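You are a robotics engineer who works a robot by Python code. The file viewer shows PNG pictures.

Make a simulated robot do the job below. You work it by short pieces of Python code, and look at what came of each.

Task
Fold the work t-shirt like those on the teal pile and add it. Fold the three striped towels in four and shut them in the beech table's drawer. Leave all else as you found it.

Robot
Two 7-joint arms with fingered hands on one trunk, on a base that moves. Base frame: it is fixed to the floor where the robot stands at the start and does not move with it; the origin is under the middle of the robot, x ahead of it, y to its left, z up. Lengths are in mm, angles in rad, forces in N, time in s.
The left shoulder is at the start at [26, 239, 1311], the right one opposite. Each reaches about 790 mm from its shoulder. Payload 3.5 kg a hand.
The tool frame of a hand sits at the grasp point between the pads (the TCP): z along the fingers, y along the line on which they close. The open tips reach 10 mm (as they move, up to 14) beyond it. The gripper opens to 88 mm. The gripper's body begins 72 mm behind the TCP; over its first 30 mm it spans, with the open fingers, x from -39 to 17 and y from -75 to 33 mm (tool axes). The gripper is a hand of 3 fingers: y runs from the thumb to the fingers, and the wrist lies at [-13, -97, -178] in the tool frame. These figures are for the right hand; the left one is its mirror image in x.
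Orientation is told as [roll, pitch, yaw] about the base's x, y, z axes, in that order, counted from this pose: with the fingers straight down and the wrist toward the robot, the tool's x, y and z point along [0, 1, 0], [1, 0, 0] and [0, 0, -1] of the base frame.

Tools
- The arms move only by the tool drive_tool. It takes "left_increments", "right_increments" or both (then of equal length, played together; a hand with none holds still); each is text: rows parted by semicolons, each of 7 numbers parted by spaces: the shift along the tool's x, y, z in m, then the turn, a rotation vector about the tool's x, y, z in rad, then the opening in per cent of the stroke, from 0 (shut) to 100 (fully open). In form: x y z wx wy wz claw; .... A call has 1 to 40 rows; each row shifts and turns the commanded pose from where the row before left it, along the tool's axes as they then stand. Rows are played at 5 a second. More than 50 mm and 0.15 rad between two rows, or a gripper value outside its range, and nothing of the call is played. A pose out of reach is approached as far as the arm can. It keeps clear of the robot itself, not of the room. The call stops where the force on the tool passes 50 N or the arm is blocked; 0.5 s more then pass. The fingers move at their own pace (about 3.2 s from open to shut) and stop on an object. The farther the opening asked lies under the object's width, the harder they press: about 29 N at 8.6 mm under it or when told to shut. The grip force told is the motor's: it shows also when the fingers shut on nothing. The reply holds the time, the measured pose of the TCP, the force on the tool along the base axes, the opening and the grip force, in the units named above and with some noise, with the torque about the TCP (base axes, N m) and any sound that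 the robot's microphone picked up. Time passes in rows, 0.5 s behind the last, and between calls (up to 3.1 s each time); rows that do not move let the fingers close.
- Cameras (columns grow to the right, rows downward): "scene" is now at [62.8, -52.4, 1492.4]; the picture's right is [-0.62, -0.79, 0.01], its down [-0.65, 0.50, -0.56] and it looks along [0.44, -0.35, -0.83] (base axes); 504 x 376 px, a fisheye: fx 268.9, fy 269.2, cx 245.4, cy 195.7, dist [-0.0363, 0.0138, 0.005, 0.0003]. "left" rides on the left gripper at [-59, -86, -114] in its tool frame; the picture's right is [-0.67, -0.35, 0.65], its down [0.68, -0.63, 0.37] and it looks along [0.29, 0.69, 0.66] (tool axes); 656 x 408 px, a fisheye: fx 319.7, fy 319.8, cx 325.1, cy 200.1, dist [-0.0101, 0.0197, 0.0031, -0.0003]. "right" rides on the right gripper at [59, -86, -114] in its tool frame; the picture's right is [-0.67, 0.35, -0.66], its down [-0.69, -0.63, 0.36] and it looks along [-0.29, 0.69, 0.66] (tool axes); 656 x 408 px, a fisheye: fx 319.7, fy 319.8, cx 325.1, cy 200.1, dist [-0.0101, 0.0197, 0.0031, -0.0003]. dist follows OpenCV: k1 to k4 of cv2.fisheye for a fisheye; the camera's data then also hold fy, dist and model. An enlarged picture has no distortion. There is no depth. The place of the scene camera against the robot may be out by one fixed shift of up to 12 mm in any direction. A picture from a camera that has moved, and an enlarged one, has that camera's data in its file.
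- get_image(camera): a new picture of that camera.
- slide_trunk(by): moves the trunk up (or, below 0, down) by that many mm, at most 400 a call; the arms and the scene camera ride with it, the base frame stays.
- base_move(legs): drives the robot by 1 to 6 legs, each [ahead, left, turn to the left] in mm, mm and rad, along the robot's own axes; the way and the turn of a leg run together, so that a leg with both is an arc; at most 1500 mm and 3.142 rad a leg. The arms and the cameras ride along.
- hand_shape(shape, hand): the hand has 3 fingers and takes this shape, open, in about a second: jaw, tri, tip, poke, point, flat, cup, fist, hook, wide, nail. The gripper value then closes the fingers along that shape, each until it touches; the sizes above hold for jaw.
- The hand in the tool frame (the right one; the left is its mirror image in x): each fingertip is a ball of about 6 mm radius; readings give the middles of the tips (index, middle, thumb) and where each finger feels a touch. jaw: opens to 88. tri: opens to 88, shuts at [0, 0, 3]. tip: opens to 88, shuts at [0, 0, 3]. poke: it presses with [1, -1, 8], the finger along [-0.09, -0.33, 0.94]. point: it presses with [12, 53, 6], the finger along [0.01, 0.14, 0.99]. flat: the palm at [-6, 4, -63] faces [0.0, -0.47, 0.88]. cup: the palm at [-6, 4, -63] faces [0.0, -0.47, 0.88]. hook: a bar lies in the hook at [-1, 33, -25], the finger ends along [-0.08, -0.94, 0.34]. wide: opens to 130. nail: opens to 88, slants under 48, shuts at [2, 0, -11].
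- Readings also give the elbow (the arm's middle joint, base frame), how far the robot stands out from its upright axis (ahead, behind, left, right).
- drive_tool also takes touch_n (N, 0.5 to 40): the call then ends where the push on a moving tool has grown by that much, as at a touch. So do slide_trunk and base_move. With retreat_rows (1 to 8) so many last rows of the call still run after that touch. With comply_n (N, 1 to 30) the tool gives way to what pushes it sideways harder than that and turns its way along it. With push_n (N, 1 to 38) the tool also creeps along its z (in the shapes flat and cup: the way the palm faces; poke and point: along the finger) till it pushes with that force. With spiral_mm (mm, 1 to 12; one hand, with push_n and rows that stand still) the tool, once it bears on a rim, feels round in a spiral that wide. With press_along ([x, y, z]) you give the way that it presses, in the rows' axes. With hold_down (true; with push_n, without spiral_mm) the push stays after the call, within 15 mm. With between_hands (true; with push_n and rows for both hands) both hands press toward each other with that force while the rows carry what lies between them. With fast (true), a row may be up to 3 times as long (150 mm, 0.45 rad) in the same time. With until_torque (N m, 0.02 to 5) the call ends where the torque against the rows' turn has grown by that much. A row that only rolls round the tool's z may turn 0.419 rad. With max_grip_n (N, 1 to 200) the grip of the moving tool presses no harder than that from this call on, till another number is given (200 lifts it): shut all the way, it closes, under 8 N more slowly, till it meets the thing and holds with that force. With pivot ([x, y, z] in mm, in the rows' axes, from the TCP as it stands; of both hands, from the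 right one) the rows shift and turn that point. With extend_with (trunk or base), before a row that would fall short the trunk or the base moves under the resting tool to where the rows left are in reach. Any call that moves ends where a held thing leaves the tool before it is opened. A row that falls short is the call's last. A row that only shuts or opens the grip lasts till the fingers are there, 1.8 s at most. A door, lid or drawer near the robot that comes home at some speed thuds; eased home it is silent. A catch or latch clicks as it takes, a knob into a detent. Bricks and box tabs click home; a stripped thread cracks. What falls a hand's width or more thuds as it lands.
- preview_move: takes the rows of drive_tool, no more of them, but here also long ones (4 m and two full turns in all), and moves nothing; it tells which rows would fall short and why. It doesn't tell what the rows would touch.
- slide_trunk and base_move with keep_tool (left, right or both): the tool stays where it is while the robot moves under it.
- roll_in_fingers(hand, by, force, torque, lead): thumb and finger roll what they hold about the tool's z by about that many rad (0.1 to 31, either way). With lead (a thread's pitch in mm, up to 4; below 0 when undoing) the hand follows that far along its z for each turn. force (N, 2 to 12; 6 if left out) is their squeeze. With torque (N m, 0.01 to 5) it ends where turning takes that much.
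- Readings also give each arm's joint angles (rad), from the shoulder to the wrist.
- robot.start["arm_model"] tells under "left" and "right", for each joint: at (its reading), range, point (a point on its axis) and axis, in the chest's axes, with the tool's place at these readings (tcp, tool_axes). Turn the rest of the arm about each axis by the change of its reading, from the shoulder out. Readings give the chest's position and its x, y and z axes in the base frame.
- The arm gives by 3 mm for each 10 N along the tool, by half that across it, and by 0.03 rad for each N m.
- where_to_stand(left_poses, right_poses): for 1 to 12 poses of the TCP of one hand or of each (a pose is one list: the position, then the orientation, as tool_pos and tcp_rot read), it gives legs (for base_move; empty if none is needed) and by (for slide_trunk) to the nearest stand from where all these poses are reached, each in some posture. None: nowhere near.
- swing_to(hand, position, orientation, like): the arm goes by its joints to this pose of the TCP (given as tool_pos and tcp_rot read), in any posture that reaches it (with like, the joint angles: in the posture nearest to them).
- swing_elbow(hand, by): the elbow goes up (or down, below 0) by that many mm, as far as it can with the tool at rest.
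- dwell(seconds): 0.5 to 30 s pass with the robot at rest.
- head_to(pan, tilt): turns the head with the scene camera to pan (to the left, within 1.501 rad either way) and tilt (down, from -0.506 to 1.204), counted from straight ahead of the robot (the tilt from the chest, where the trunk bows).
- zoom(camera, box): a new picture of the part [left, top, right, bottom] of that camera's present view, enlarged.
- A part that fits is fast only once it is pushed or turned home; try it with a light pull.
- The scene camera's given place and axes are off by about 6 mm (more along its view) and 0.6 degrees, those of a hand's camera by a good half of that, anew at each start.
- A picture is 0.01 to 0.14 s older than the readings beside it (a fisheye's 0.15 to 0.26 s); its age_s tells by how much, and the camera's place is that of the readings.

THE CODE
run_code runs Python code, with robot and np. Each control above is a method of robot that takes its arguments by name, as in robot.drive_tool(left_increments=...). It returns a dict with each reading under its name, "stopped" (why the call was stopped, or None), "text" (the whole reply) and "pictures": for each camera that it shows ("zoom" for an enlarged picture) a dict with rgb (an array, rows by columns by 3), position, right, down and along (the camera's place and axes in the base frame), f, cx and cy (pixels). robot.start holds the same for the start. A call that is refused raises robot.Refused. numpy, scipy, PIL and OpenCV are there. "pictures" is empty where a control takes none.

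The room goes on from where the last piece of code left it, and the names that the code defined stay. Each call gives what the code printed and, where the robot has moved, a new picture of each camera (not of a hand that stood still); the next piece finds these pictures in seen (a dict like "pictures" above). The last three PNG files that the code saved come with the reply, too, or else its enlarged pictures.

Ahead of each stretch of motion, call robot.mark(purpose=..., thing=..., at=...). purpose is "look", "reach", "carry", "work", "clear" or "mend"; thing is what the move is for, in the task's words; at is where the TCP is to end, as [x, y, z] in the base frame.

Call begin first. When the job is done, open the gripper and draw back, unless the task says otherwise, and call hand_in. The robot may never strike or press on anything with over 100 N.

Request:
begin()

```text
The code runs in /workdir/runs/start0.
clock: 0.0
left_tool_pos: [277.7, -35.6, 939.3]
left_tcp_rot: [0.002, 0.0, 0.0]
left_force: [0.0, 0.0, 0.0]
left_wrist_torque: [0.0, 0.0, 0.0]
left_gripper_width: 87.8
left_grip_force: 0.0
left_shape: jaw
left_fingertips: [[-5.0, 49.5, 1.4], [9.3, 50.6, 3.0], [0.5, -49.7, 0.4]]
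left_joint angles: [0.581, 0.209, -1.318, 2.026, 2.192, 2.368, -2.564]
left_elbow: [191.0, 259.0, 1058.0]
right_tool_pos: [244.6, -322.8, 829.2]
right_tcp_rot: [0.002, 0.0, 0.0]
right_force: [0.0, 0.0, 0.0]
right_wrist_torque: [0.0, 0.0, 0.0]
right_gripper_width: 87.6
right_grip_force: 0.1
right_shape: jaw
right_fingertips: [[5.0, 48.9, 2.5], [-9.2, 49.6, 3.3], [-0.6, -50.3, 1.5]]
right_joint angles: [-0.541, 0.564, -0.168, 2.079, 0.463, -0.915, 0.578]
right_elbow: [-125.0, -389.0, 1082.0]
trunk travel left (down, up): [-382.0, 73.0]
robot x, y, heading: [-3.2, 0.3, -0.006]
stands out: [340.0, 230.0, 320.0, 460.0]
chest position: [-25.1, -1.4, 1307.4]
chest axes: [[0.9999, 0.0, -0.0157], [0.0, 1.0, 0.0011], [0.0157, -0.0011, 0.9999]]
head pan, tilt: [-0.663, 0.958]
at 0 s; pictures: scene, right, left
```

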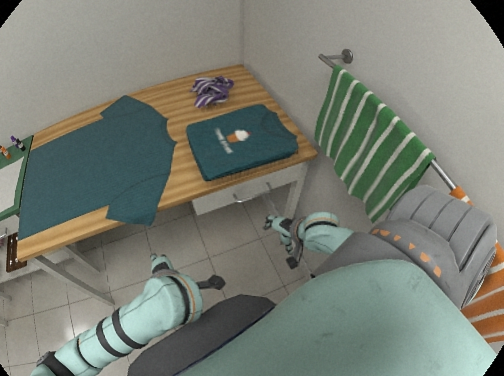

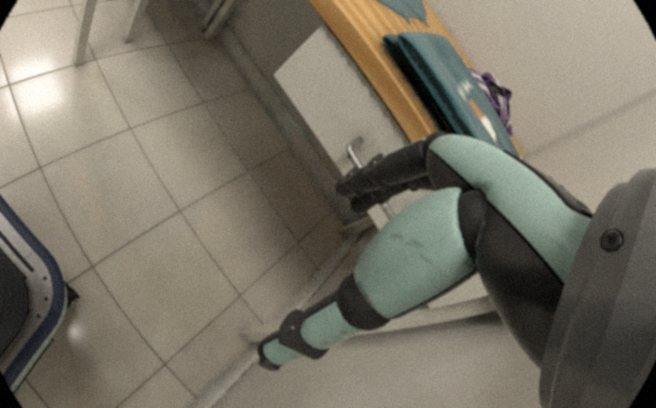

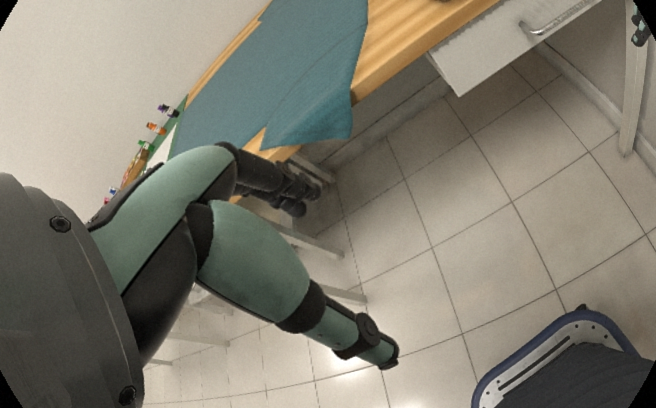

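```python
print(robot.start.keys())
for k,v in robot.start.items():
    if k not in('pictures','text'): print(k,v)
p=robot.start['pictures']['scene']; print({k:v for k,v in p.items() if k!='rgb'})
from PIL import Image
import cv2
Image.fromarray(p['rgb']).resize((1512,1128),Image.LANCZOS).save('s.png')
```

```text
dict_keys(['stopped', 'text', 'clock', 'left_tool_pos', 'left_tcp_rot', 'left_force', 'left_wrist_torque', 'left_gripper_width', 'left_grip_force', 'left_shape', 'left_fingertips', 'left_joint angles', 'left_elbow', 'right_tool_pos', 'right_tcp_rot', 'right_force', 'right_wrist_torque', 'right_gripper_width', 'right_grip_force', 'right_shape', 'right_fingertips', 'right_joint angles', 'right_elbow', 'trunk travel left (down, up)', 'robot x, y, heading', 'stands out', 'chest position', 'chest axes', 'head pan, tilt', 'pictures', 'arm_model'])
stopped None
clock 0.0
left_tool_pos [277.7, -35.6, 939.3]
left_tcp_rot [0.002, 0.0, 0.0]
left_force [0.0, 0.0, 0.0]
left_wrist_torque [0.0, 0.0, 0.0]
left_gripper_width 87.8
left_grip_force 0.0
left_shape jaw
left_fingertips [[-5.0, 49.5, 1.4], [9.3, 50.6, 3.0], [0.5, -49.7, 0.4]]
left_joint angles [0.581, 0.209, -1.318, 2.026, 2.192, 2.368, -2.564]
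left_elbow [191.0, 259.0, 1058.0]
right_tool_pos [244.6, -322.8, 829.2]
right_tcp_rot [0.002, 0.0, 0.0]
right_force [0.0, 0.0, 0.0]
right_wrist_torque [0.0, 0.0, 0.0]
right_gripper_width 87.6
right_grip_force 0.1
right_shape jaw
right_fingertips [[5.0, 48.9, 2.5], [-9.2, 49.6, 3.3], [-0.6, -50.3, 1.5]]
right_joint angles [-0.541, 0.564, -0.168, 2.079, 0.463, -0.915, 0.578]
right_elbow [-125.0, -389.0, 1082.0]
trunk travel left (down, up) [-382.0, 73.0]
robot x, y, heading [-3.2, 0.3, -0.006]
stands out [340.0, 230.0, 320.0, 460.0]
chest position [-25.1, -1.4, 1307.4]
chest axes [[0.9999, 0.0, -0.0157], [0.0, 1.0, 0.0011], [0.0157, -0.0011, 0.9999]]
head pan, tilt [-0.663, 0.958]
arm_model {'left': {'at': [0.58085, 0.20857, -1.3172, 2.02703, 2.19126, 2.36859, -2.56354], 'range': [[-1.15192, 2.96706], [-0.40143, 2.56563], [-2.56563, 2.56563], [0.03491, 2.51327], [-2.86234, 2.86234], [-2.86234, 2.86234], [-3.00197, 3.00197]], 'point': [[39.7, 174.4, 1.0], [50.6, 240.8, 4.0], [100.0, 255.1, -70.3], [219.9, 260.0, -246.0], [227.3, 164.5, -241.9], [208.6, -20.7, -185.7], [242.4, -20.7, -229.1]], 'axis': [[0.0, -0.9557, -0.2945], [0.8359, -0.1616, 0.5246], [-0.5466, -0.158, 0.8224], [-0.8217, -0.088, -0.5631], [0.0961, 0.9525, -0.289], [0.066, 0.7261, 0.6844], [-0.6139, 0.0006, 0.7894]], 'slides': [False, False, False, False, False, False, False], 'tcp': [308.2, -33.5, -362.0], 'tool_axes': [[-0.0006, 1.0, -0.0012], [0.9999, 0.0006, 0.0152], [0.0152, -0.0012, -0.9999]]}, 'right': {'at': [-0.54088, 0.56461, -0.16685, 2.07816, 0.46251, -0.91403, 0.5784], 'range': [[-1.15192, 2.96706], [-0.40143, 2.56563], [-2.56563, 2.56563], [0.03491, 2.51327], [-2.86234, 2.86234], [-2.86234, 2.86234], [-3.00197, 3.00197]], 'point': [[39.7, -171.6, 1.4], [29.4, -238.2, 4.1], [-15.4, -282.9, -60.3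], [-96.4, -387.5, -226.9], [-9.5, -378.8, -266.6], [177.3, -333.4, -295.7], [211.1, -333.5, -339.1]], 'axis': [[-0.0001, -0.955, 0.2965], [-0.8574, 0.1527, 0.4915], [-0.4968, -0.4951, -0.7128], [0.2751, -0.8688, 0.4118], [0.9608, 0.2332, -0.1499], [0.6805, -0.7254, -0.1032], [0.614, -0.0012, -0.7893]], 'slides': [False, False, False, False, False, False, False], 'tcp': [276.9, -321.0, -472.0], 'tool_axes': [[0.0004, 1.0, -0.0012], [0.9999, -0.0003, 0.0154], [0.0154, -0.0012, -0.9999]]}}
{'position': array([  62.8,  -52.4, 1492.4]), 'right': array([-0.6151, -0.7884,  0.0088]), 'down': array([-0.6541,  0.5041, -0.5639]), 'along': array([ 0.4401, -0.3526, -0.8258]), 'f': 268.9, 'cx': 245.4, 'cy': 195.7, 'fy': 269.2, 'dist': array([-0.0363,  0.0138,  0.005 ,  0.0003]), 'model': 'fisheye', 'age_s': 0.187}
at 0 s; pictures: s.png
```

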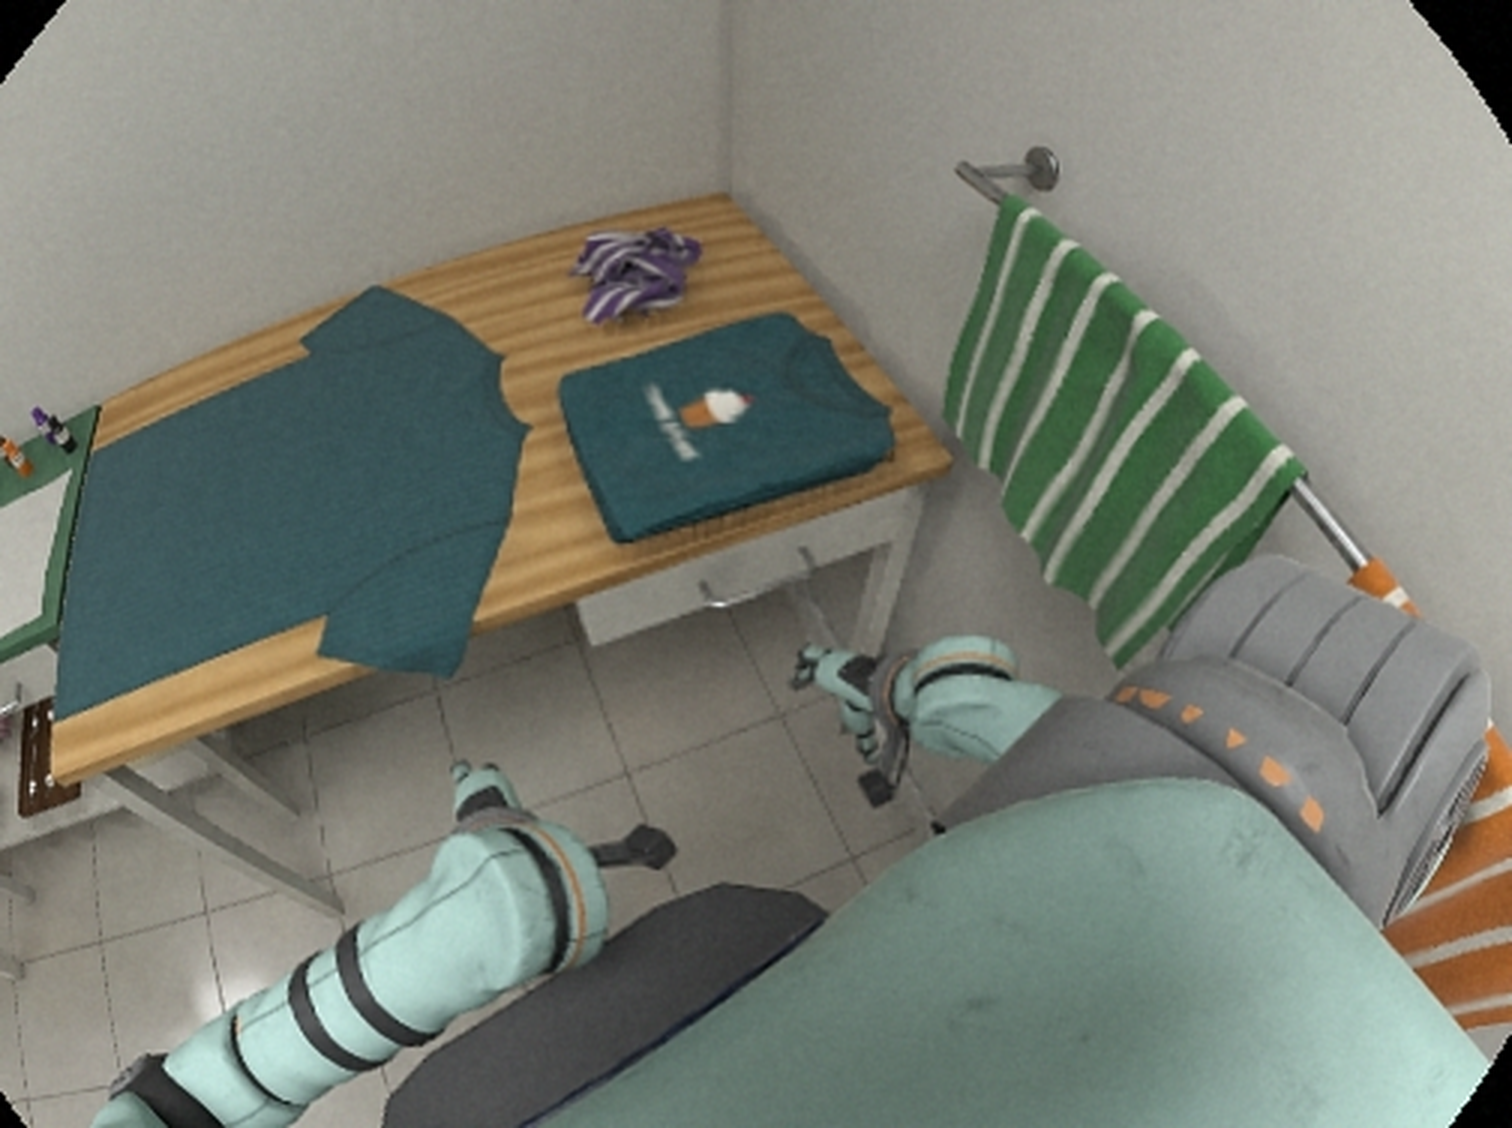

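```python
import numpy as np, cv2
from PIL import Image, ImageDraw
from scipy.spatial.transform import Rotation as Ro
np.set_printoptions(precision=3,suppress=True,linewidth=160)
def camR(p): return np.array([p['right'],p['down'],p['along']],float).T
def ray(p,u,v):
    x=(u-p['cx'])/p['f']; y=(v-p['cy'])/p.get('fy',p['f'])
    if p.get('model')=='fisheye':
        td=np.hypot(x,y); k=p['dist']; t=td
        for _ in range(20):
            f=t*(1+k[0]*t**2+k[1]*t**4+k[2]*t**6+k[3]*t**8)-td
            df=1+3*k[0]*t**2+5*k[1]*t**4+7*k[2]*t**6+9*k[3]*t**8
            t-=f/df
        s=np.sin(t)/td if td>1e-9 else 1
        d=np.array([x*s,y*s,np.cos(t)])
    else:
        d=np.array([x,y,1.]); d/=np.linalg.norm(d)
    d=camR(p)@d
    return d/np.linalg.norm(d)
def proj(p,P):
    P=np.asarray(P,float)
    c=(P-np.asarray(p['position']))@np.linalg.inv(camR(p)).T
    if p.get('model')=='fisheye':
        r=np.hypot(c[...,0],c[...,1])+1e-12; t=np.arctan2(r,c[...,2]); k=p['dist']
        td=t*(1+k[0]*t**2+k[1]*t**4+k[2]*t**6+k[3]*t**8)
        x=c[...,0]/r*td; y=c[...,1]/r*td
    else:
        x=c[...,0]/c[...,2]; y=c[...,1]/c[...,2]
    return np.stack([x*p['f']+p['cx'],y*p.get('fy',p['f'])+p['cy']],-1)
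def hit(p,u,v,val,ax=2):
    d=ray(p,u,v); o=np.asarray(p['position'],float); return o+d*(val-o[ax])/d[ax]
def tri(*obs):
    A=np.zeros((3,3)); b=np.zeros(3)
    for p,u,v in obs:
        d=ray(p,u,v); M=np.eye(3)-np.outer(d,d); A+=M; b+=M@np.asarray(p['position'])
    X=np.linalg.solve(A,b)
    return X,[round(float(np.linalg.norm(np.cross(X-p['position'],ray(p,u,v)))),1) for p,u,v in obs]
def save(p,name,s=3):
    im=Image.fromarray(p['rgb']); im.resize((int(im.width*s),int(im.height*s)),Image.LANCZOS).save(name)
P0=robot.start['pictures']
robot.mark(purpose='look',thing='the table and the room')
r=robot.head_to(pan=0.35,tilt=0.75); print(r['text'])
S1=robot.get_image(camera='scene')['pictures']['scene']; save(S1,'s1.png')
```

```text
clock: 1.7
left_tool_pos: [277.7, -35.1, 939.0]
left_tcp_rot: [0.002, 0.002, 0.0]
left_force: [0.0, 0.1, -0.3]
left_wrist_torque: [-0.04, -0.02, 0.08]
left_gripper_width: 87.8
left_grip_force: 0.2
left_shape: jaw
left_fingertips: [[-5.0, 49.5, 1.4], [9.3, 50.6, 3.0], [0.5, -49.7, 0.4]]
left_joint angles: [0.581, 0.209, -1.318, 2.026, 2.192, 2.368, -2.564]
left_elbow: [191.0, 259.0, 1058.0]
right_tool_pos: [244.5, -322.5, 829.5]
right_tcp_rot: [0.002, 0.0, 0.0]
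right_force: [0.2, 0.3, -0.1]
right_wrist_torque: [-0.03, 0.01, 0.0]
right_gripper_width: 87.6
right_grip_force: 0.0
right_shape: jaw
right_fingertips: [[5.0, 48.9, 2.5], [-9.2, 49.6, 3.3], [-0.6, -50.3, 1.5]]
right_joint angles: [-0.541, 0.565, -0.168, 2.08, 0.464, -0.915, 0.579]
right_elbow: [-125.0, -389.0, 1082.0]
trunk travel left (down, up): [-382.0, 73.0]
robot x, y, heading: [-3.2, 0.3, -0.006]
stands out: [340.0, 230.0, 320.0, 460.0]
chest position: [-25.0, -1.4, 1307.4]
chest axes: [[0.9999, 0.0, -0.0157], [0.0, 1.0, 0.0011], [0.0157, -0.0011, 0.9999]]
head pan, tilt: [0.351, 0.749]
at 2 s; pictures: scene, s1.png
```

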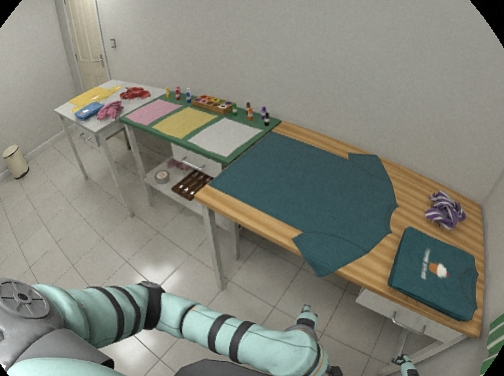

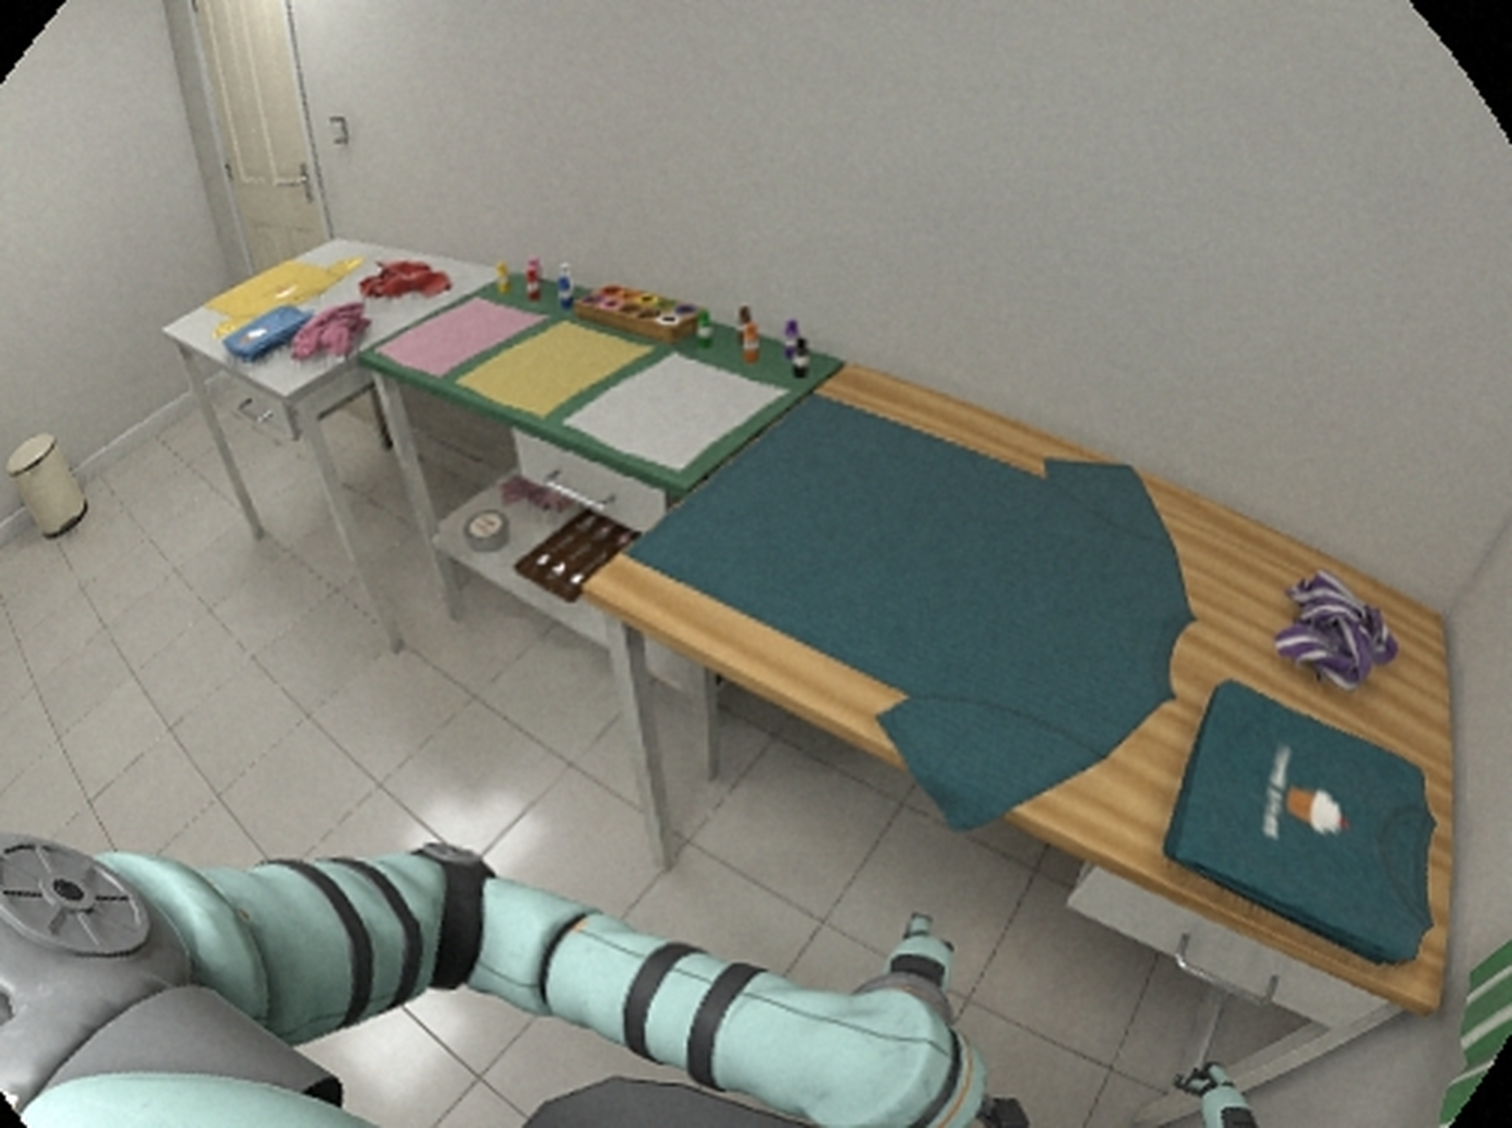

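```python
def zoom(cam,box,name=None):
    z=robot.zoom(camera=cam,box=[int(b) for b in box])['pictures']['zoom']
    if name: Image.fromarray(z['rgb']).save(name)
    return z
z1=zoom('scene',[45,70,165,150],'z1.png'); print({k:v for k,v in z1.items() if k!='rgb'},z1['rgb'].shape)
z2=zoom('scene',[375,170,495,335],'z2.png')
z3=zoom('scene',[130,140,230,215],'z3.png')
```

```text
{'position': array([  88.3,   31.4, 1510.8]), 'right': array([ 0.343, -0.939, -0.006]), 'down': array([-0.651, -0.233, -0.723]), 'along': array([ 0.677,  0.252, -0.691]), 'f': 677.3, 'cx': 715.7, 'cy': 536.3, 'age_s': 0.203} (504, 504, 3)
at 2 s; pictures: z1.png, z2.png, z3.png
```

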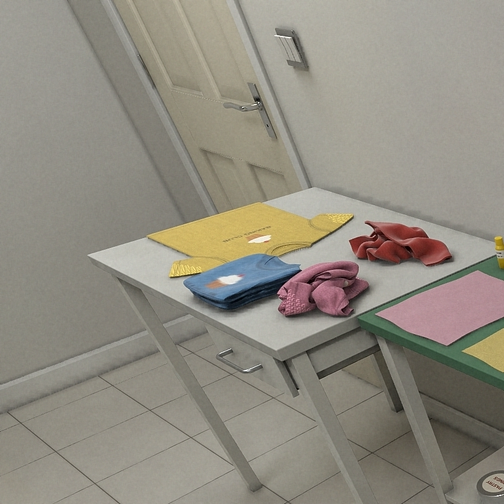

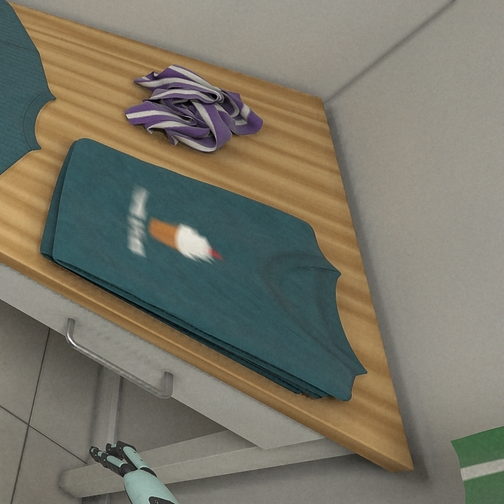

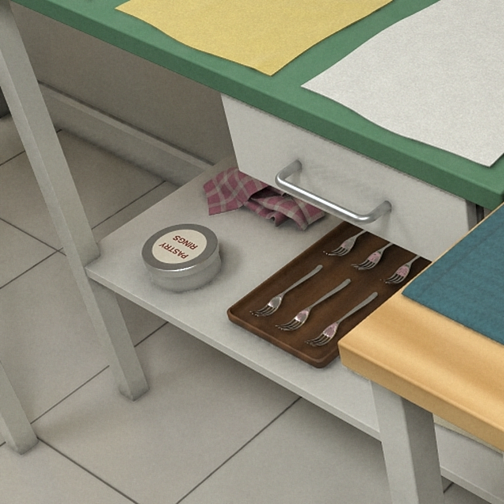

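```python
zs={}
zs['shirt1']=zoom('scene',[195,110,410,290],'z1.png')
robot.mark(purpose='look',thing='the striped towels on the rail')
r=robot.head_to(pan=-1.45,tilt=0.6)
S2=robot.get_image(camera='scene')['pictures']['scene']; save(S2,'s2.png')
```

```text
at 4 s; pictures: scene, z1.png, s2.png
```

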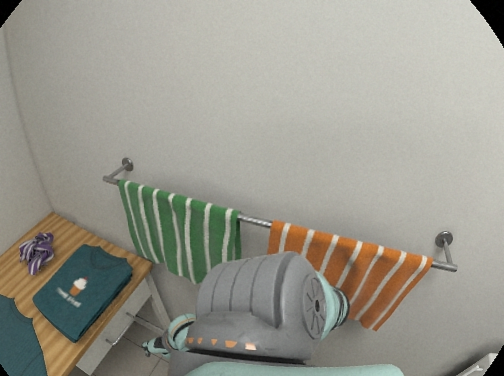

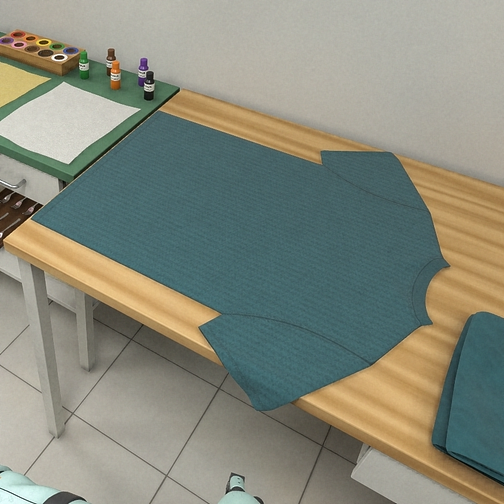

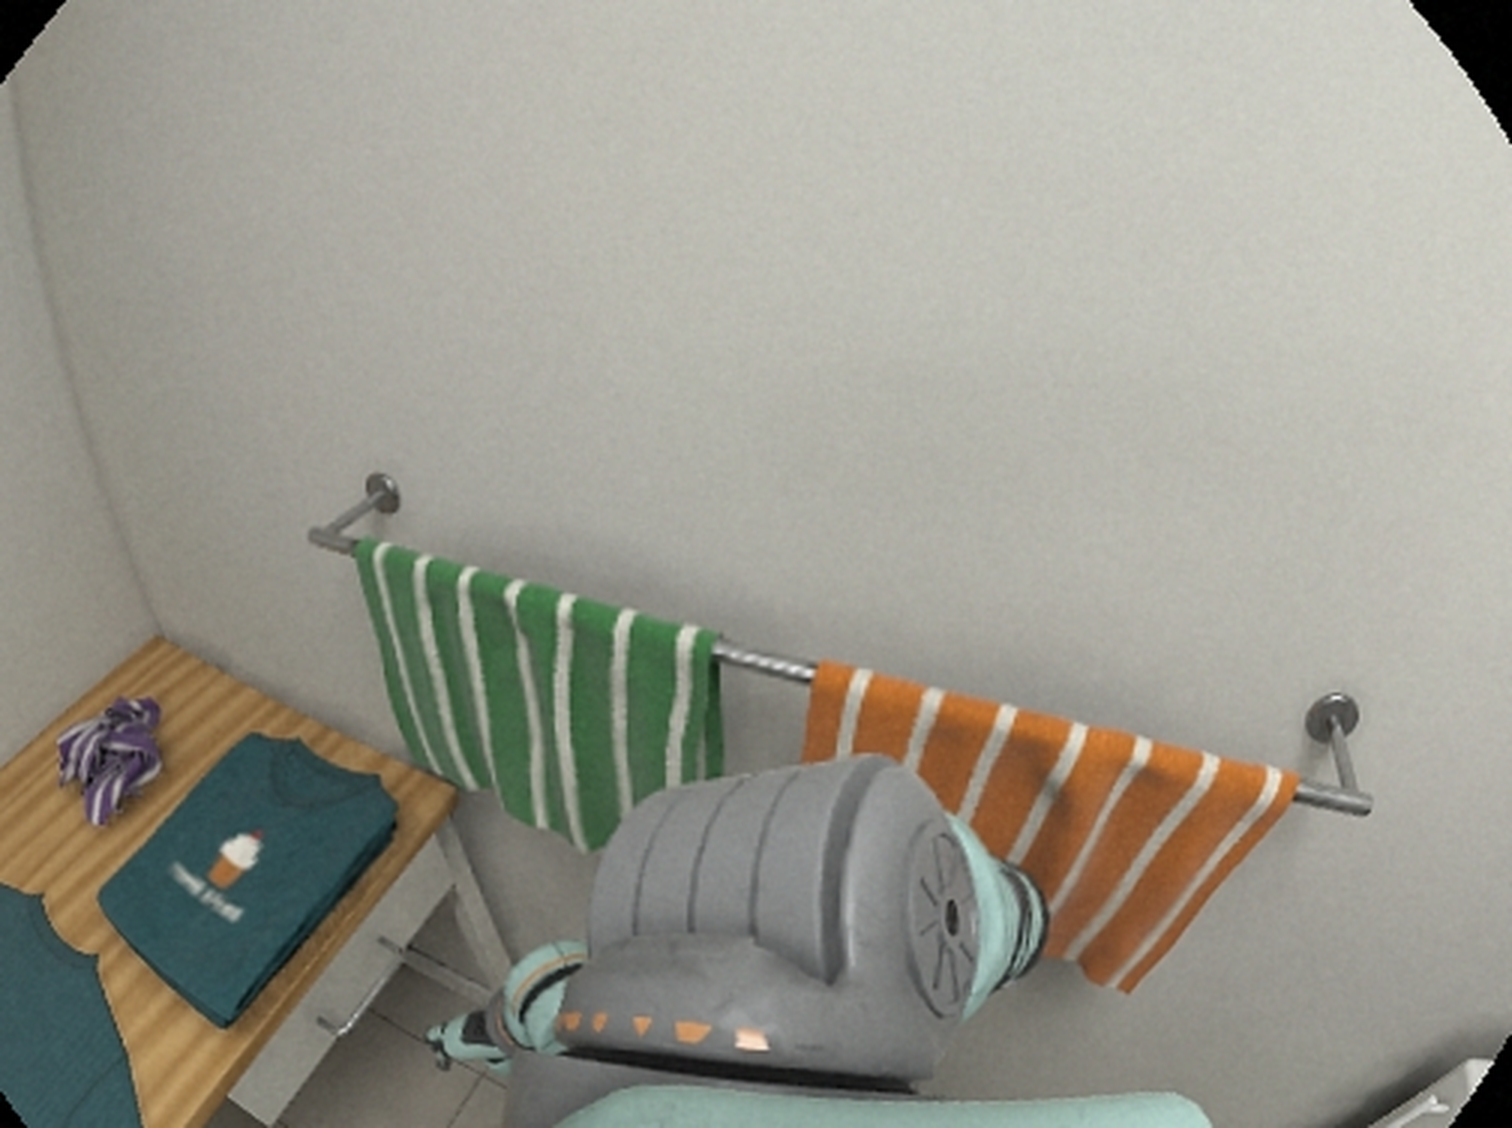

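```python
S0=P0['scene']; L0=P0['left']; R0=P0['right']
def c3(u,v): return ((u+.5)/3-.5,(v+.5)/3-.5)
print('sleeve cornerA',tri((S0,*c3(452,679)),(S1,*c3(958,831)),(L0,351,138)))
print('sleeve cornerB',tri((S0,*c3(319,655)),(S1,*c3(877,717)),(L0,260,150)))
print('table FR',tri((S0,*c3(951,458)),(S1,*c3(1440,1003)),(S2,*c3(458,790))))
print('table BR',tri((S0,*c3(724,193)),(S1,*c3(1443,616)),(S2,*c3(160,636))))
print('drawer LL',tri((S0,*c3(591,646)),(S1,*c3(1069,904)),(S2,*c3(271,1124)),(L0,459,97),(R0,275,75)))
print('rail end',tri((S0,*c3(958,166)),(S2,*c3(311,535))))
save(L0,'l.png',2); save(R0,'r.png',2)
print(S0['position'],S1['position'],S2['position'],L0['position'],R0['position'])
```

```text
sleeve cornerA (array([548.61 , -49.884, 760.719]), [2.7, 3.2, 2.1])
sleeve cornerB (array([630.204,  66.955, 815.126]), [4.8, 5.8, 2.7])
table FR (array([ 453.986, -730.389,  733.326]), [4.2, 2.0, 6.1])
table BR (array([1195.025, -919.445,  748.681]), [6.9, 2.7, 7.6])
drawer LL (array([ 534.701, -215.229,  679.487]), [3.1, 8.7, 10.0, 2.7, 6.0])
rail end (array([ 484.428, -649.99 , 1171.024]), [2.0, 2.0])
[  62.8  -52.4 1492.4] [  88.3   31.4 1510.8] [  10.7 -104.1 1526.7] [ 192.2  -94.  1052.8] [ 160.1 -264.1  944. ]
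at 4 s; pictures: l.png, r.png
```

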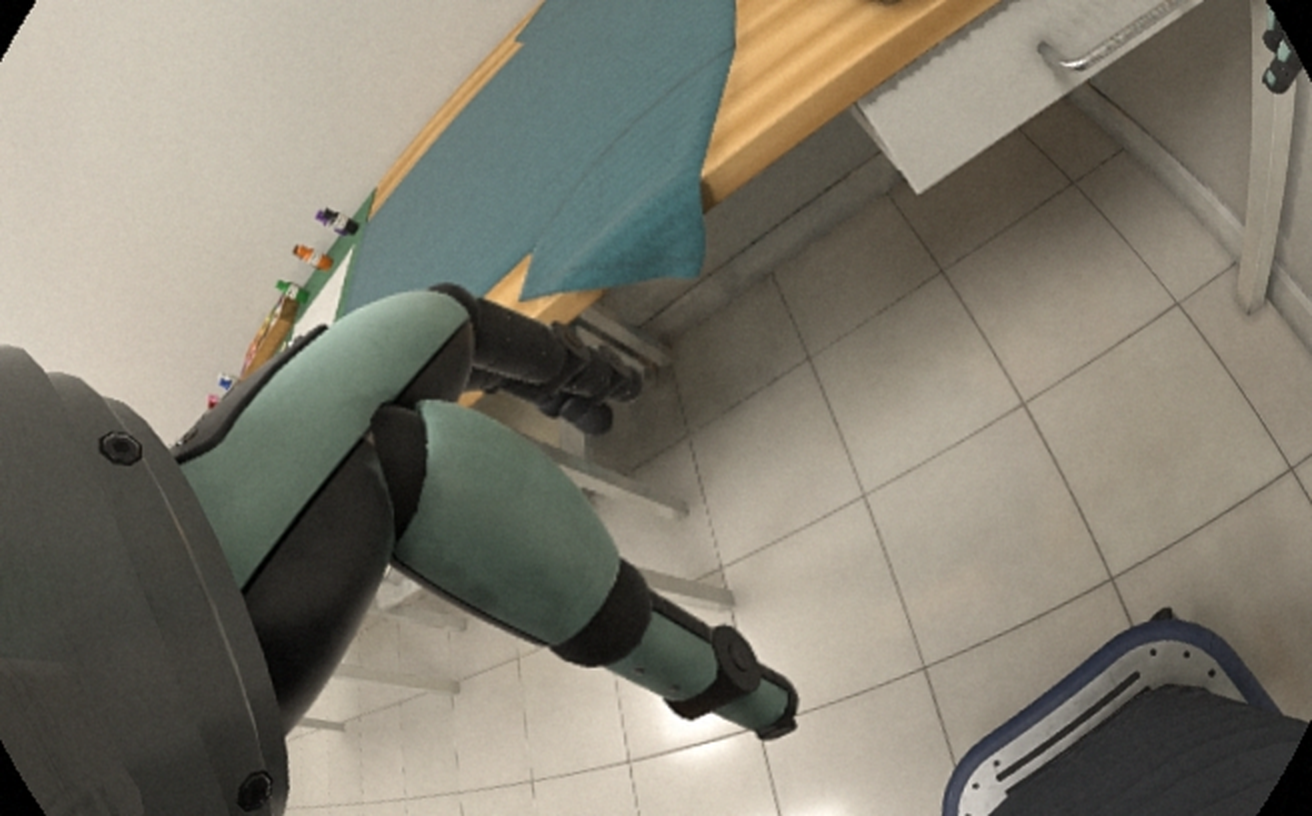

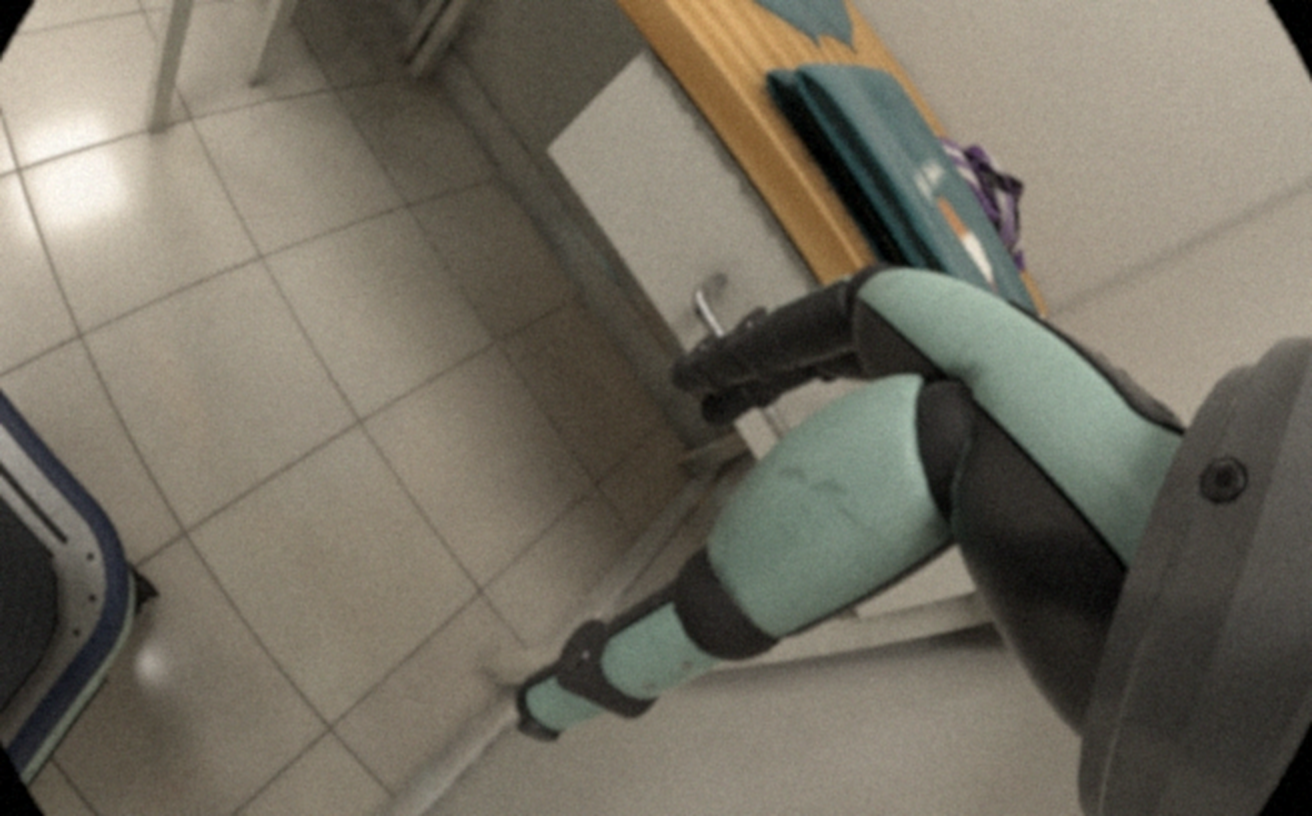

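```python
def ortho(ps,z,xr,yr,s=1.0,name=None,grid=100,T=None,marks=()):
    # picture: up=+x, left=+y ; T: (origin, yaw) of a local frame
    if not isinstance(ps,list): ps=[ps]
    xs=np.arange(xr[1],xr[0],-1/s); ys=np.arange(yr[1],yr[0],-1/s)
    X,Y=np.meshgrid(xs,ys,indexing='ij')
    if T is not None:
        o,a=T; Xb=o[0]+np.cos(a)*X-np.sin(a)*Y; Yb=o[1]+np.sin(a)*X+np.cos(a)*Y
    else: Xb,Yb=X,Y
    P=np.stack([Xb,Yb,np.full_like(X,z)],-1)
    out=np.zeros(X.shape+(3,),np.uint8)
    for p in ps:
        uv=proj(p,P).astype(np.float32); h,w=p['rgb'].shape[:2]
        im=cv2.remap(np.ascontiguousarray(p['rgb']),uv[...,0],uv[...,1],cv2.INTER_CUBIC)
        m=(uv[...,0]>=1)&(uv[...,0]<w-1)&(uv[...,1]>=1)&(uv[...,1]<h-1)&(((P-p['position'])@p['along'])>0)
        out[m]=im[m]
    raw=out.copy()
    if name:
        im=Image.fromarray(out); d=ImageDraw.Draw(im,'RGBA')
        if grid:
            for x in np.arange(np.ceil(xr[0]/grid)*grid,xr[1],grid):
                r=(xr[1]-x)*s; d.line([(0,r),(im.width,r)],fill=(255,255,255,70)); d.text((2,r),str(int(x)),fill=(255,255,0,255))
            for y in np.arange(np.ceil(yr[0]/grid)*grid,yr[1],grid):
                c=(yr[1]-y)*s; d.line([(c,0),(c,im.height)],fill=(255,255,255,70)); d.text((c+2,2),str(int(y)),fill=(255,255,0,255))
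        for m in marks:
            r=(xr[1]-m[0])*s; c=(yr[1]-m[1])*s; d.ellipse([c-4,r-4,c+4,r+4],outline=(255,0,0,255),width=2)
        im.save(name)
    return raw
_=ortho([S1,zs['shirt1'],z2],820,(300,1500),(-950,700),0.9,'o1.png')
_=ortho([S0],820,(300,1500),(-950,700),0.9,'o0.png')
```

```text
at 4 s; pictures: o1.png, o0.png
```

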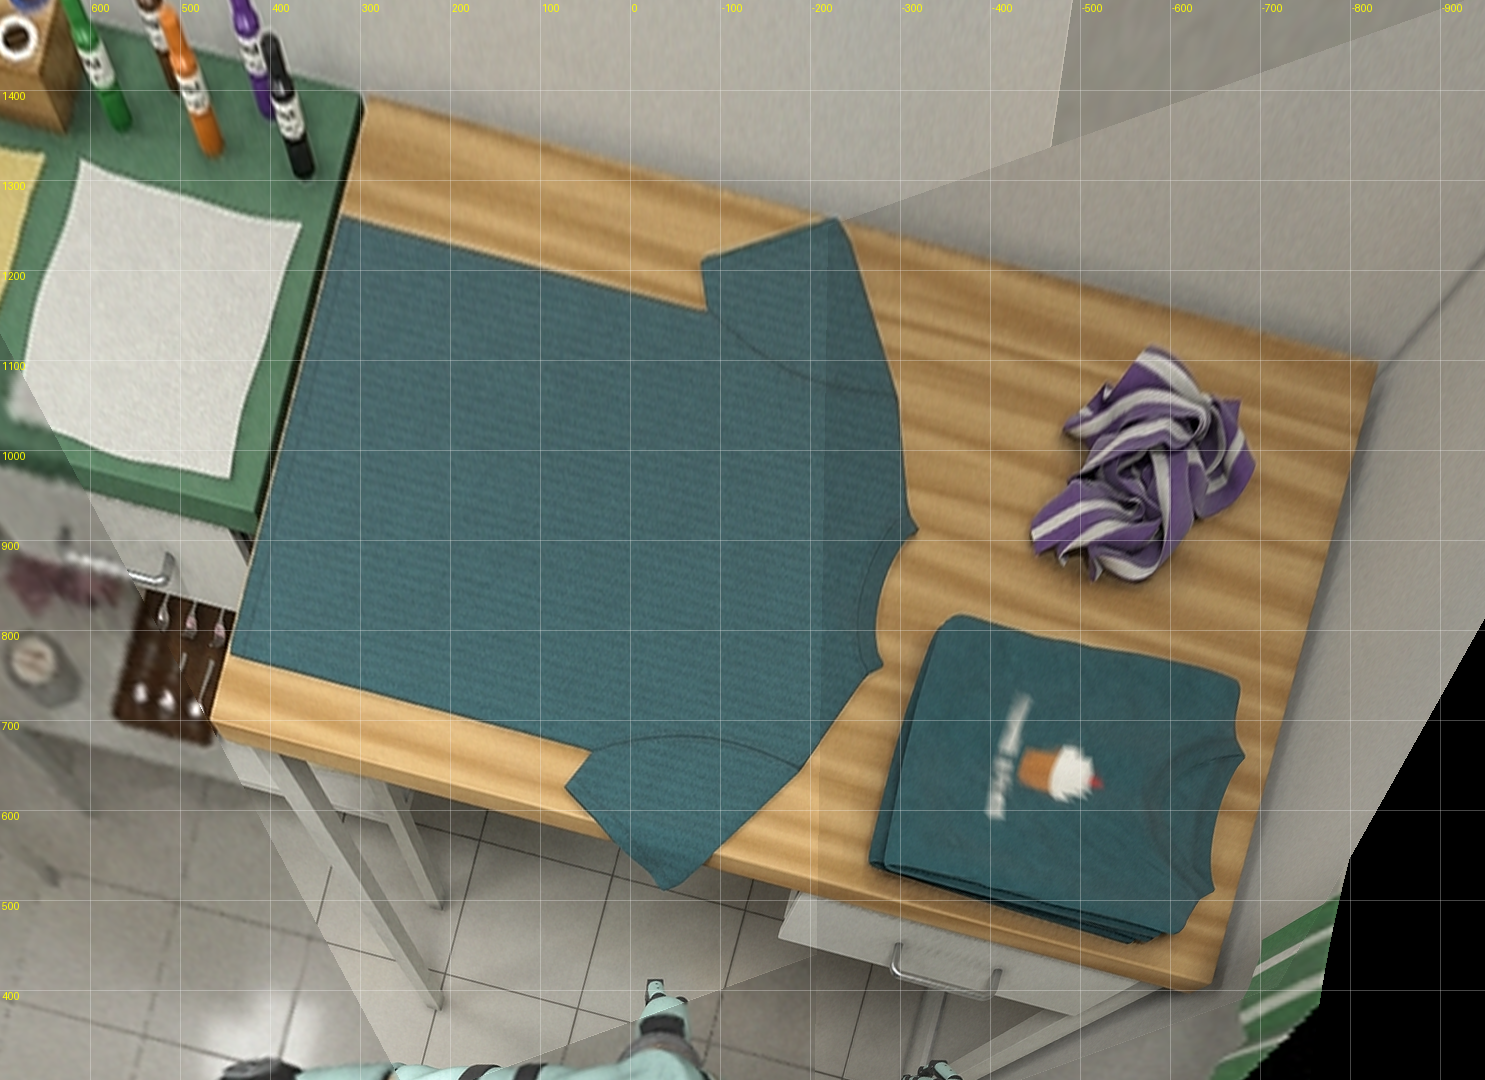

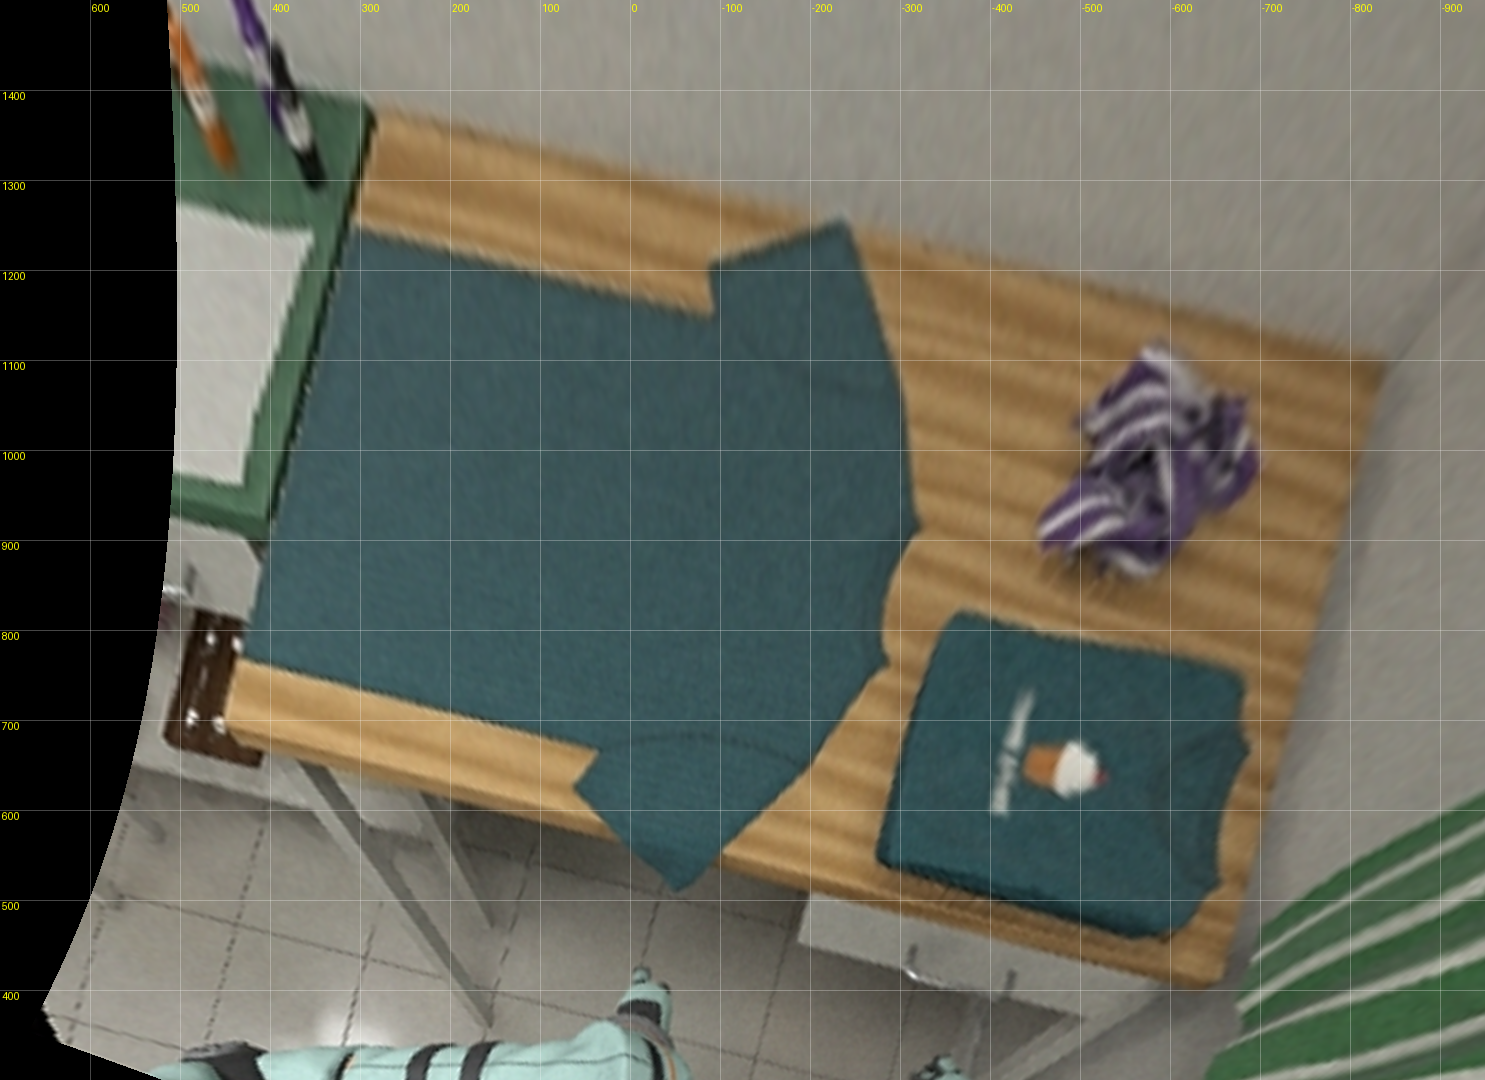

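```python
for x in (600,700,800,900,1000):
    for pitch in (0,-0.5):
        w=robot.where_to_stand(right_poses=[[x,-240,825,0,pitch,0]])
        print(x,pitch,{k:v for k,v in w.items() if k not in('pictures','text','stopped')} if w else w)
print(w['text'])
print(robot.preview_move(right_increments='0 0.6 0 0 0 0 100')['text'])
print(robot.preview_move(right_increments='0 0.5 0 0 0 0 100')['text'])
# base outline guess
for zz in (200,300):
    print(zz,hit(L0,582,311,zz),hit(R0,62,285,zz),hit(S0,*c3(725,884),zz),hit(S1,*c3(620,1078),zz))
```

```text
600 0 {'legs': [], 'by': -200.0}
600 -0.5 {'legs': [], 'by': -200.0}
700 0 {'legs': [[75.0, 0.0, 0.0]], 'by': -300.0}
700 -0.5 {'legs': [], 'by': -300.0}
800 0 {'legs': [[150.0, 0.0, 0.0]], 'by': -300.0}
800 -0.5 {'legs': [[75.0, 0.0, 0.0]], 'by': -300.0}
900 0 {'legs': [[225.0, 0.0, 0.0]], 'by': -300.0}
900 -0.5 {'legs': [[150.0, 0.0, 0.0]], 'by': -300.0}
1000 0 {'legs': [[375.0, 0.0, 0.0]], 'by': -300.0}
1000 -0.5 {'legs': [[300.0, 0.0, 0.0]], 'by': -300.0}
legs: [[300.0, 0.0, 0.0]]
by: -300.0
right hand would fall short: row 1 (row 1: the arm is stretched; short by 222.0 mm and 0.0 rad; no clear posture reaches the last pose from here; it does with the base 100.0 mm ahead and 0.0 to the left and the trunk moved by -300.0; with extend_with the robot looks for a place from which the rows are in reach)
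right fingertips at the last pose, as now bent (base frame): [[893.0, -317.0, 829.0], [894.0, -331.0, 828.0], [794.0, -322.0, 830.0]]
right hand would fall short: row 1 (row 1: the arm is stretched; short by 122.0 mm and 0.0 rad; the last pose is in reach with the trunk moved by -250.0 mm; with extend_with the robot looks for a place from which the rows are in reach)
right fingertips at the last pose, as now bent (base frame): [[793.0, -317.0, 829.0], [794.0, -331.0, 828.0], [694.0, -322.0, 830.0]]
200 [ 201.847 -162.591  200.   ] [ 200.887 -161.185  200.   ] [ 307.535 -232.745  200.   ] [258.04  299.841 200.   ]
300 [ 200.716 -154.548  300.   ] [ 195.405 -175.017  300.   ] [ 288.599 -218.79   300.   ] [245.09  279.362 300.   ]
at 4 s; pictures: scene
```

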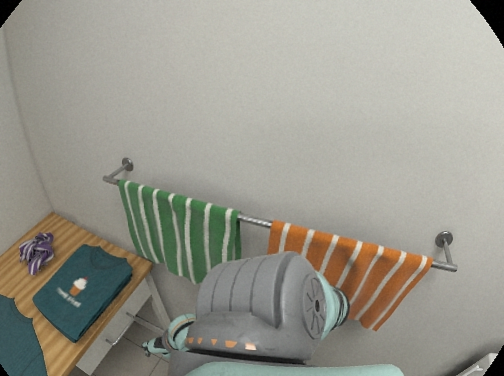

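```python
from scipy.optimize import least_squares
AM=robot.start['arm_model']
RB=np.array([[0,1,0],[1,0,0],[0,0,-1]],float).T
def rpy2R(r): return Ro.from_euler('xyz',r).as_matrix()@RB
def R2rpy(R): return Ro.from_matrix(R@RB.T).as_euler('xyz')
def rod(a,t):
    K=np.array([[0,-a[2],a[1]],[a[2],0,-a[0]],[-a[1],a[0],0]]); return np.eye(3)+np.sin(t)*K+(1-np.cos(t))*K@K
AX={h:np.array(AM[h]['axis'])/np.linalg.norm(AM[h]['axis'],axis=1)[:,None] for h in AM}
def fk(h,q,chest):
    m=AM[h]; R=np.eye(3); t=np.zeros(3); pts=[]; axs=[]
    for i in range(7):
        p=np.array(m['point'][i]); pts.append(R@p+t); axs.append(R@AX[h][i])
        Ri=rod(AX[h][i],q[i]-m['at'][i]); t=R@(p-Ri@p)+t; R=R@Ri
    C,c=chest
    return C@(R@np.array(m['tcp'])+t)+c, C@R@np.array(m['tool_axes']).T, np.array(pts)@C.T+c, np.array(axs)@C.T
def chest_of(r): return np.array(r['chest axes']).T, np.array(r['chest position'])
def ik(h,p,R,chest,q0,wq=0.02,it=60):
    rg=np.array(AM[h]['range']); q=np.array(q0,float); mid=rg.mean(1); half=(rg[:,1]-rg[:,0])/2
    for k in range(it):
        P,Q,pts,axs=fk(h,q,chest)
        e=np.r_[(p-P)/300,Ro.from_matrix(R@Q.T).as_rotvec()]
        J=np.vstack([np.cross(axs,P-pts).T/300,axs.T])
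        Ji=J.T@np.linalg.inv(J@J.T+0.002*np.eye(6))
        dq=Ji@e
        if k<it-10: dq+=(np.eye(7)-np.linalg.pinv(J)@J)@(-wq*10*((q-mid)/half)**3)
        n=np.abs(dq).max()
        if n>0.3: dq*=0.3/n
        q=np.clip(q+dq,rg[:,0]+.02,rg[:,1]-.02)
    P,Q,pts,axs=fk(h,q,chest)
    return q,np.linalg.norm(p-P),np.linalg.norm(Ro.from_matrix(R@Q.T).as_rotvec()),pts
ch=chest_of(robot.start)
for h in('left','right'):
    P,Q,pts,_=fk(h,robot.start[h+'_joint angles'],ch); print(h,P,R2rpy(Q),pts[3])
for h,sg in(('left',1),('right',-1)):
  for q0 in (robot.start['left_joint angles'],robot.start['right_joint angles']):
    for p in ([330,sg*240,950],[500,sg*240,950]):
        q,ep,er,pts=ik(h,np.array(p,float),rpy2R([0,0,0]),ch,q0); print(h,p,q,round(ep,1),round(er,3),pts[3])
TO=np.array([703.,466.]); TA=-0.256; TZ=820.
def t2b(X,Y,z=None):
    v=[TO[0]+np.cos(TA)*X-np.sin(TA)*Y,TO[1]+np.sin(TA)*X+np.cos(TA)*Y]
    return np.array(v if z is None else v+[z])
def b2t(p):
    d=np.asarray(p[:2])-TO; v=[np.cos(TA)*d[0]+np.sin(TA)*d[1],-np.sin(TA)*d[0]+np.cos(TA)*d[1]]
    return np.array(v+list(p[2:]))
print('robot in T',b2t([0,0]))
print('pile corners')
for a in [((S0,*c3(620,531)),(S1,*c3(1177,850)),(R0,801/2,68/2)),((S0,*c3(563,379)),(S1,*c3(1226,683)),(R0,888/2,72/2))]:
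    X,e=tri(*a); print(b2t(X),e)
X,e=tri((S0,*c3(749,400)),(S1,*c3(1346,823)),(S2,*c3(257,833))); print('cherry',b2t(X),e)
X,e=tri((S0,*c3(958,166)),(S2,*c3(311,535))); print('rail',b2t(X),b2t(hit(S2,*c3(1368,803),X[2])),b2t(hit(S2,*c3(383,493),X[2])),b2t(hit(S2,*c3(1331,717),X[2])))
```

```text
left [277.38  -34.225 940.078] [ 0.002  0.001 -0.   ] [ 190.95   258.989 1058.289]
right [ 244.125 -321.097  830.717] [0.001 0.001 0.001] [-125.12  -388.458 1081.523]
left [330, 240, 950] [ 0.865  1.284 -1.581  2.367  2.842  1.358 -1.795] 17.2 0.097 [ 174.015  499.28  1263.027]
left [500, 240, 950] [ 0.363  0.534 -0.343  1.756  2.842  1.529 -2.982] 34.6 0.18 [ 148.228  376.428 1070.525]
left [330, 240, 950] [-0.095  0.675 -0.371  2.33   0.687 -1.637  1.17 ] 0.0 0.0 [   8.675  420.734 1065.22 ]
left [500, 240, 950] [ 0.409  0.631 -0.454  1.744  0.813 -1.477  1.052] 0.0 0.0 [ 157.882  397.294 1089.302]
right [330, -240, 950] [ 0.865  1.284 -1.582  2.367  2.842  1.358 -1.795] 17.1 0.097 [ 174.117 -499.272 1263.157]
right [500, -240, 950] [ 0.363  0.534 -0.343  1.756  2.842  1.529 -2.982] 34.6 0.18 [ 148.22  -376.492 1070.551]
right [330, -240, 950] [-0.096  0.675 -0.37   2.33   0.687 -1.637  1.17 ] 0.0 0.0 [   8.556 -420.663 1065.161]
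right [500, -240, 950] [ 0.409  0.631 -0.454  1.745  0.813 -1.477  1.052] 0.0 0.0 [ 157.817 -397.277 1089.235]
robot in T [-562.092 -628.822]
pile corners
[  22.313 -761.179  852.096] [1.6, 8.1, 9.4]
[ 269.253 -764.29   860.808] [1.9, 8.6, 6.9]
cherry [ 212.326 -990.06   789.367] [1.5, 1.0, 0.8]
rail [   71.134 -1134.966  1171.024] [ -847.641 -1133.482  1171.024] [   53.386 -1226.927  1171.024] [ -833.002 -1223.836  1171.024]
at 4 s; pictures: none, as the robot has not moved
```

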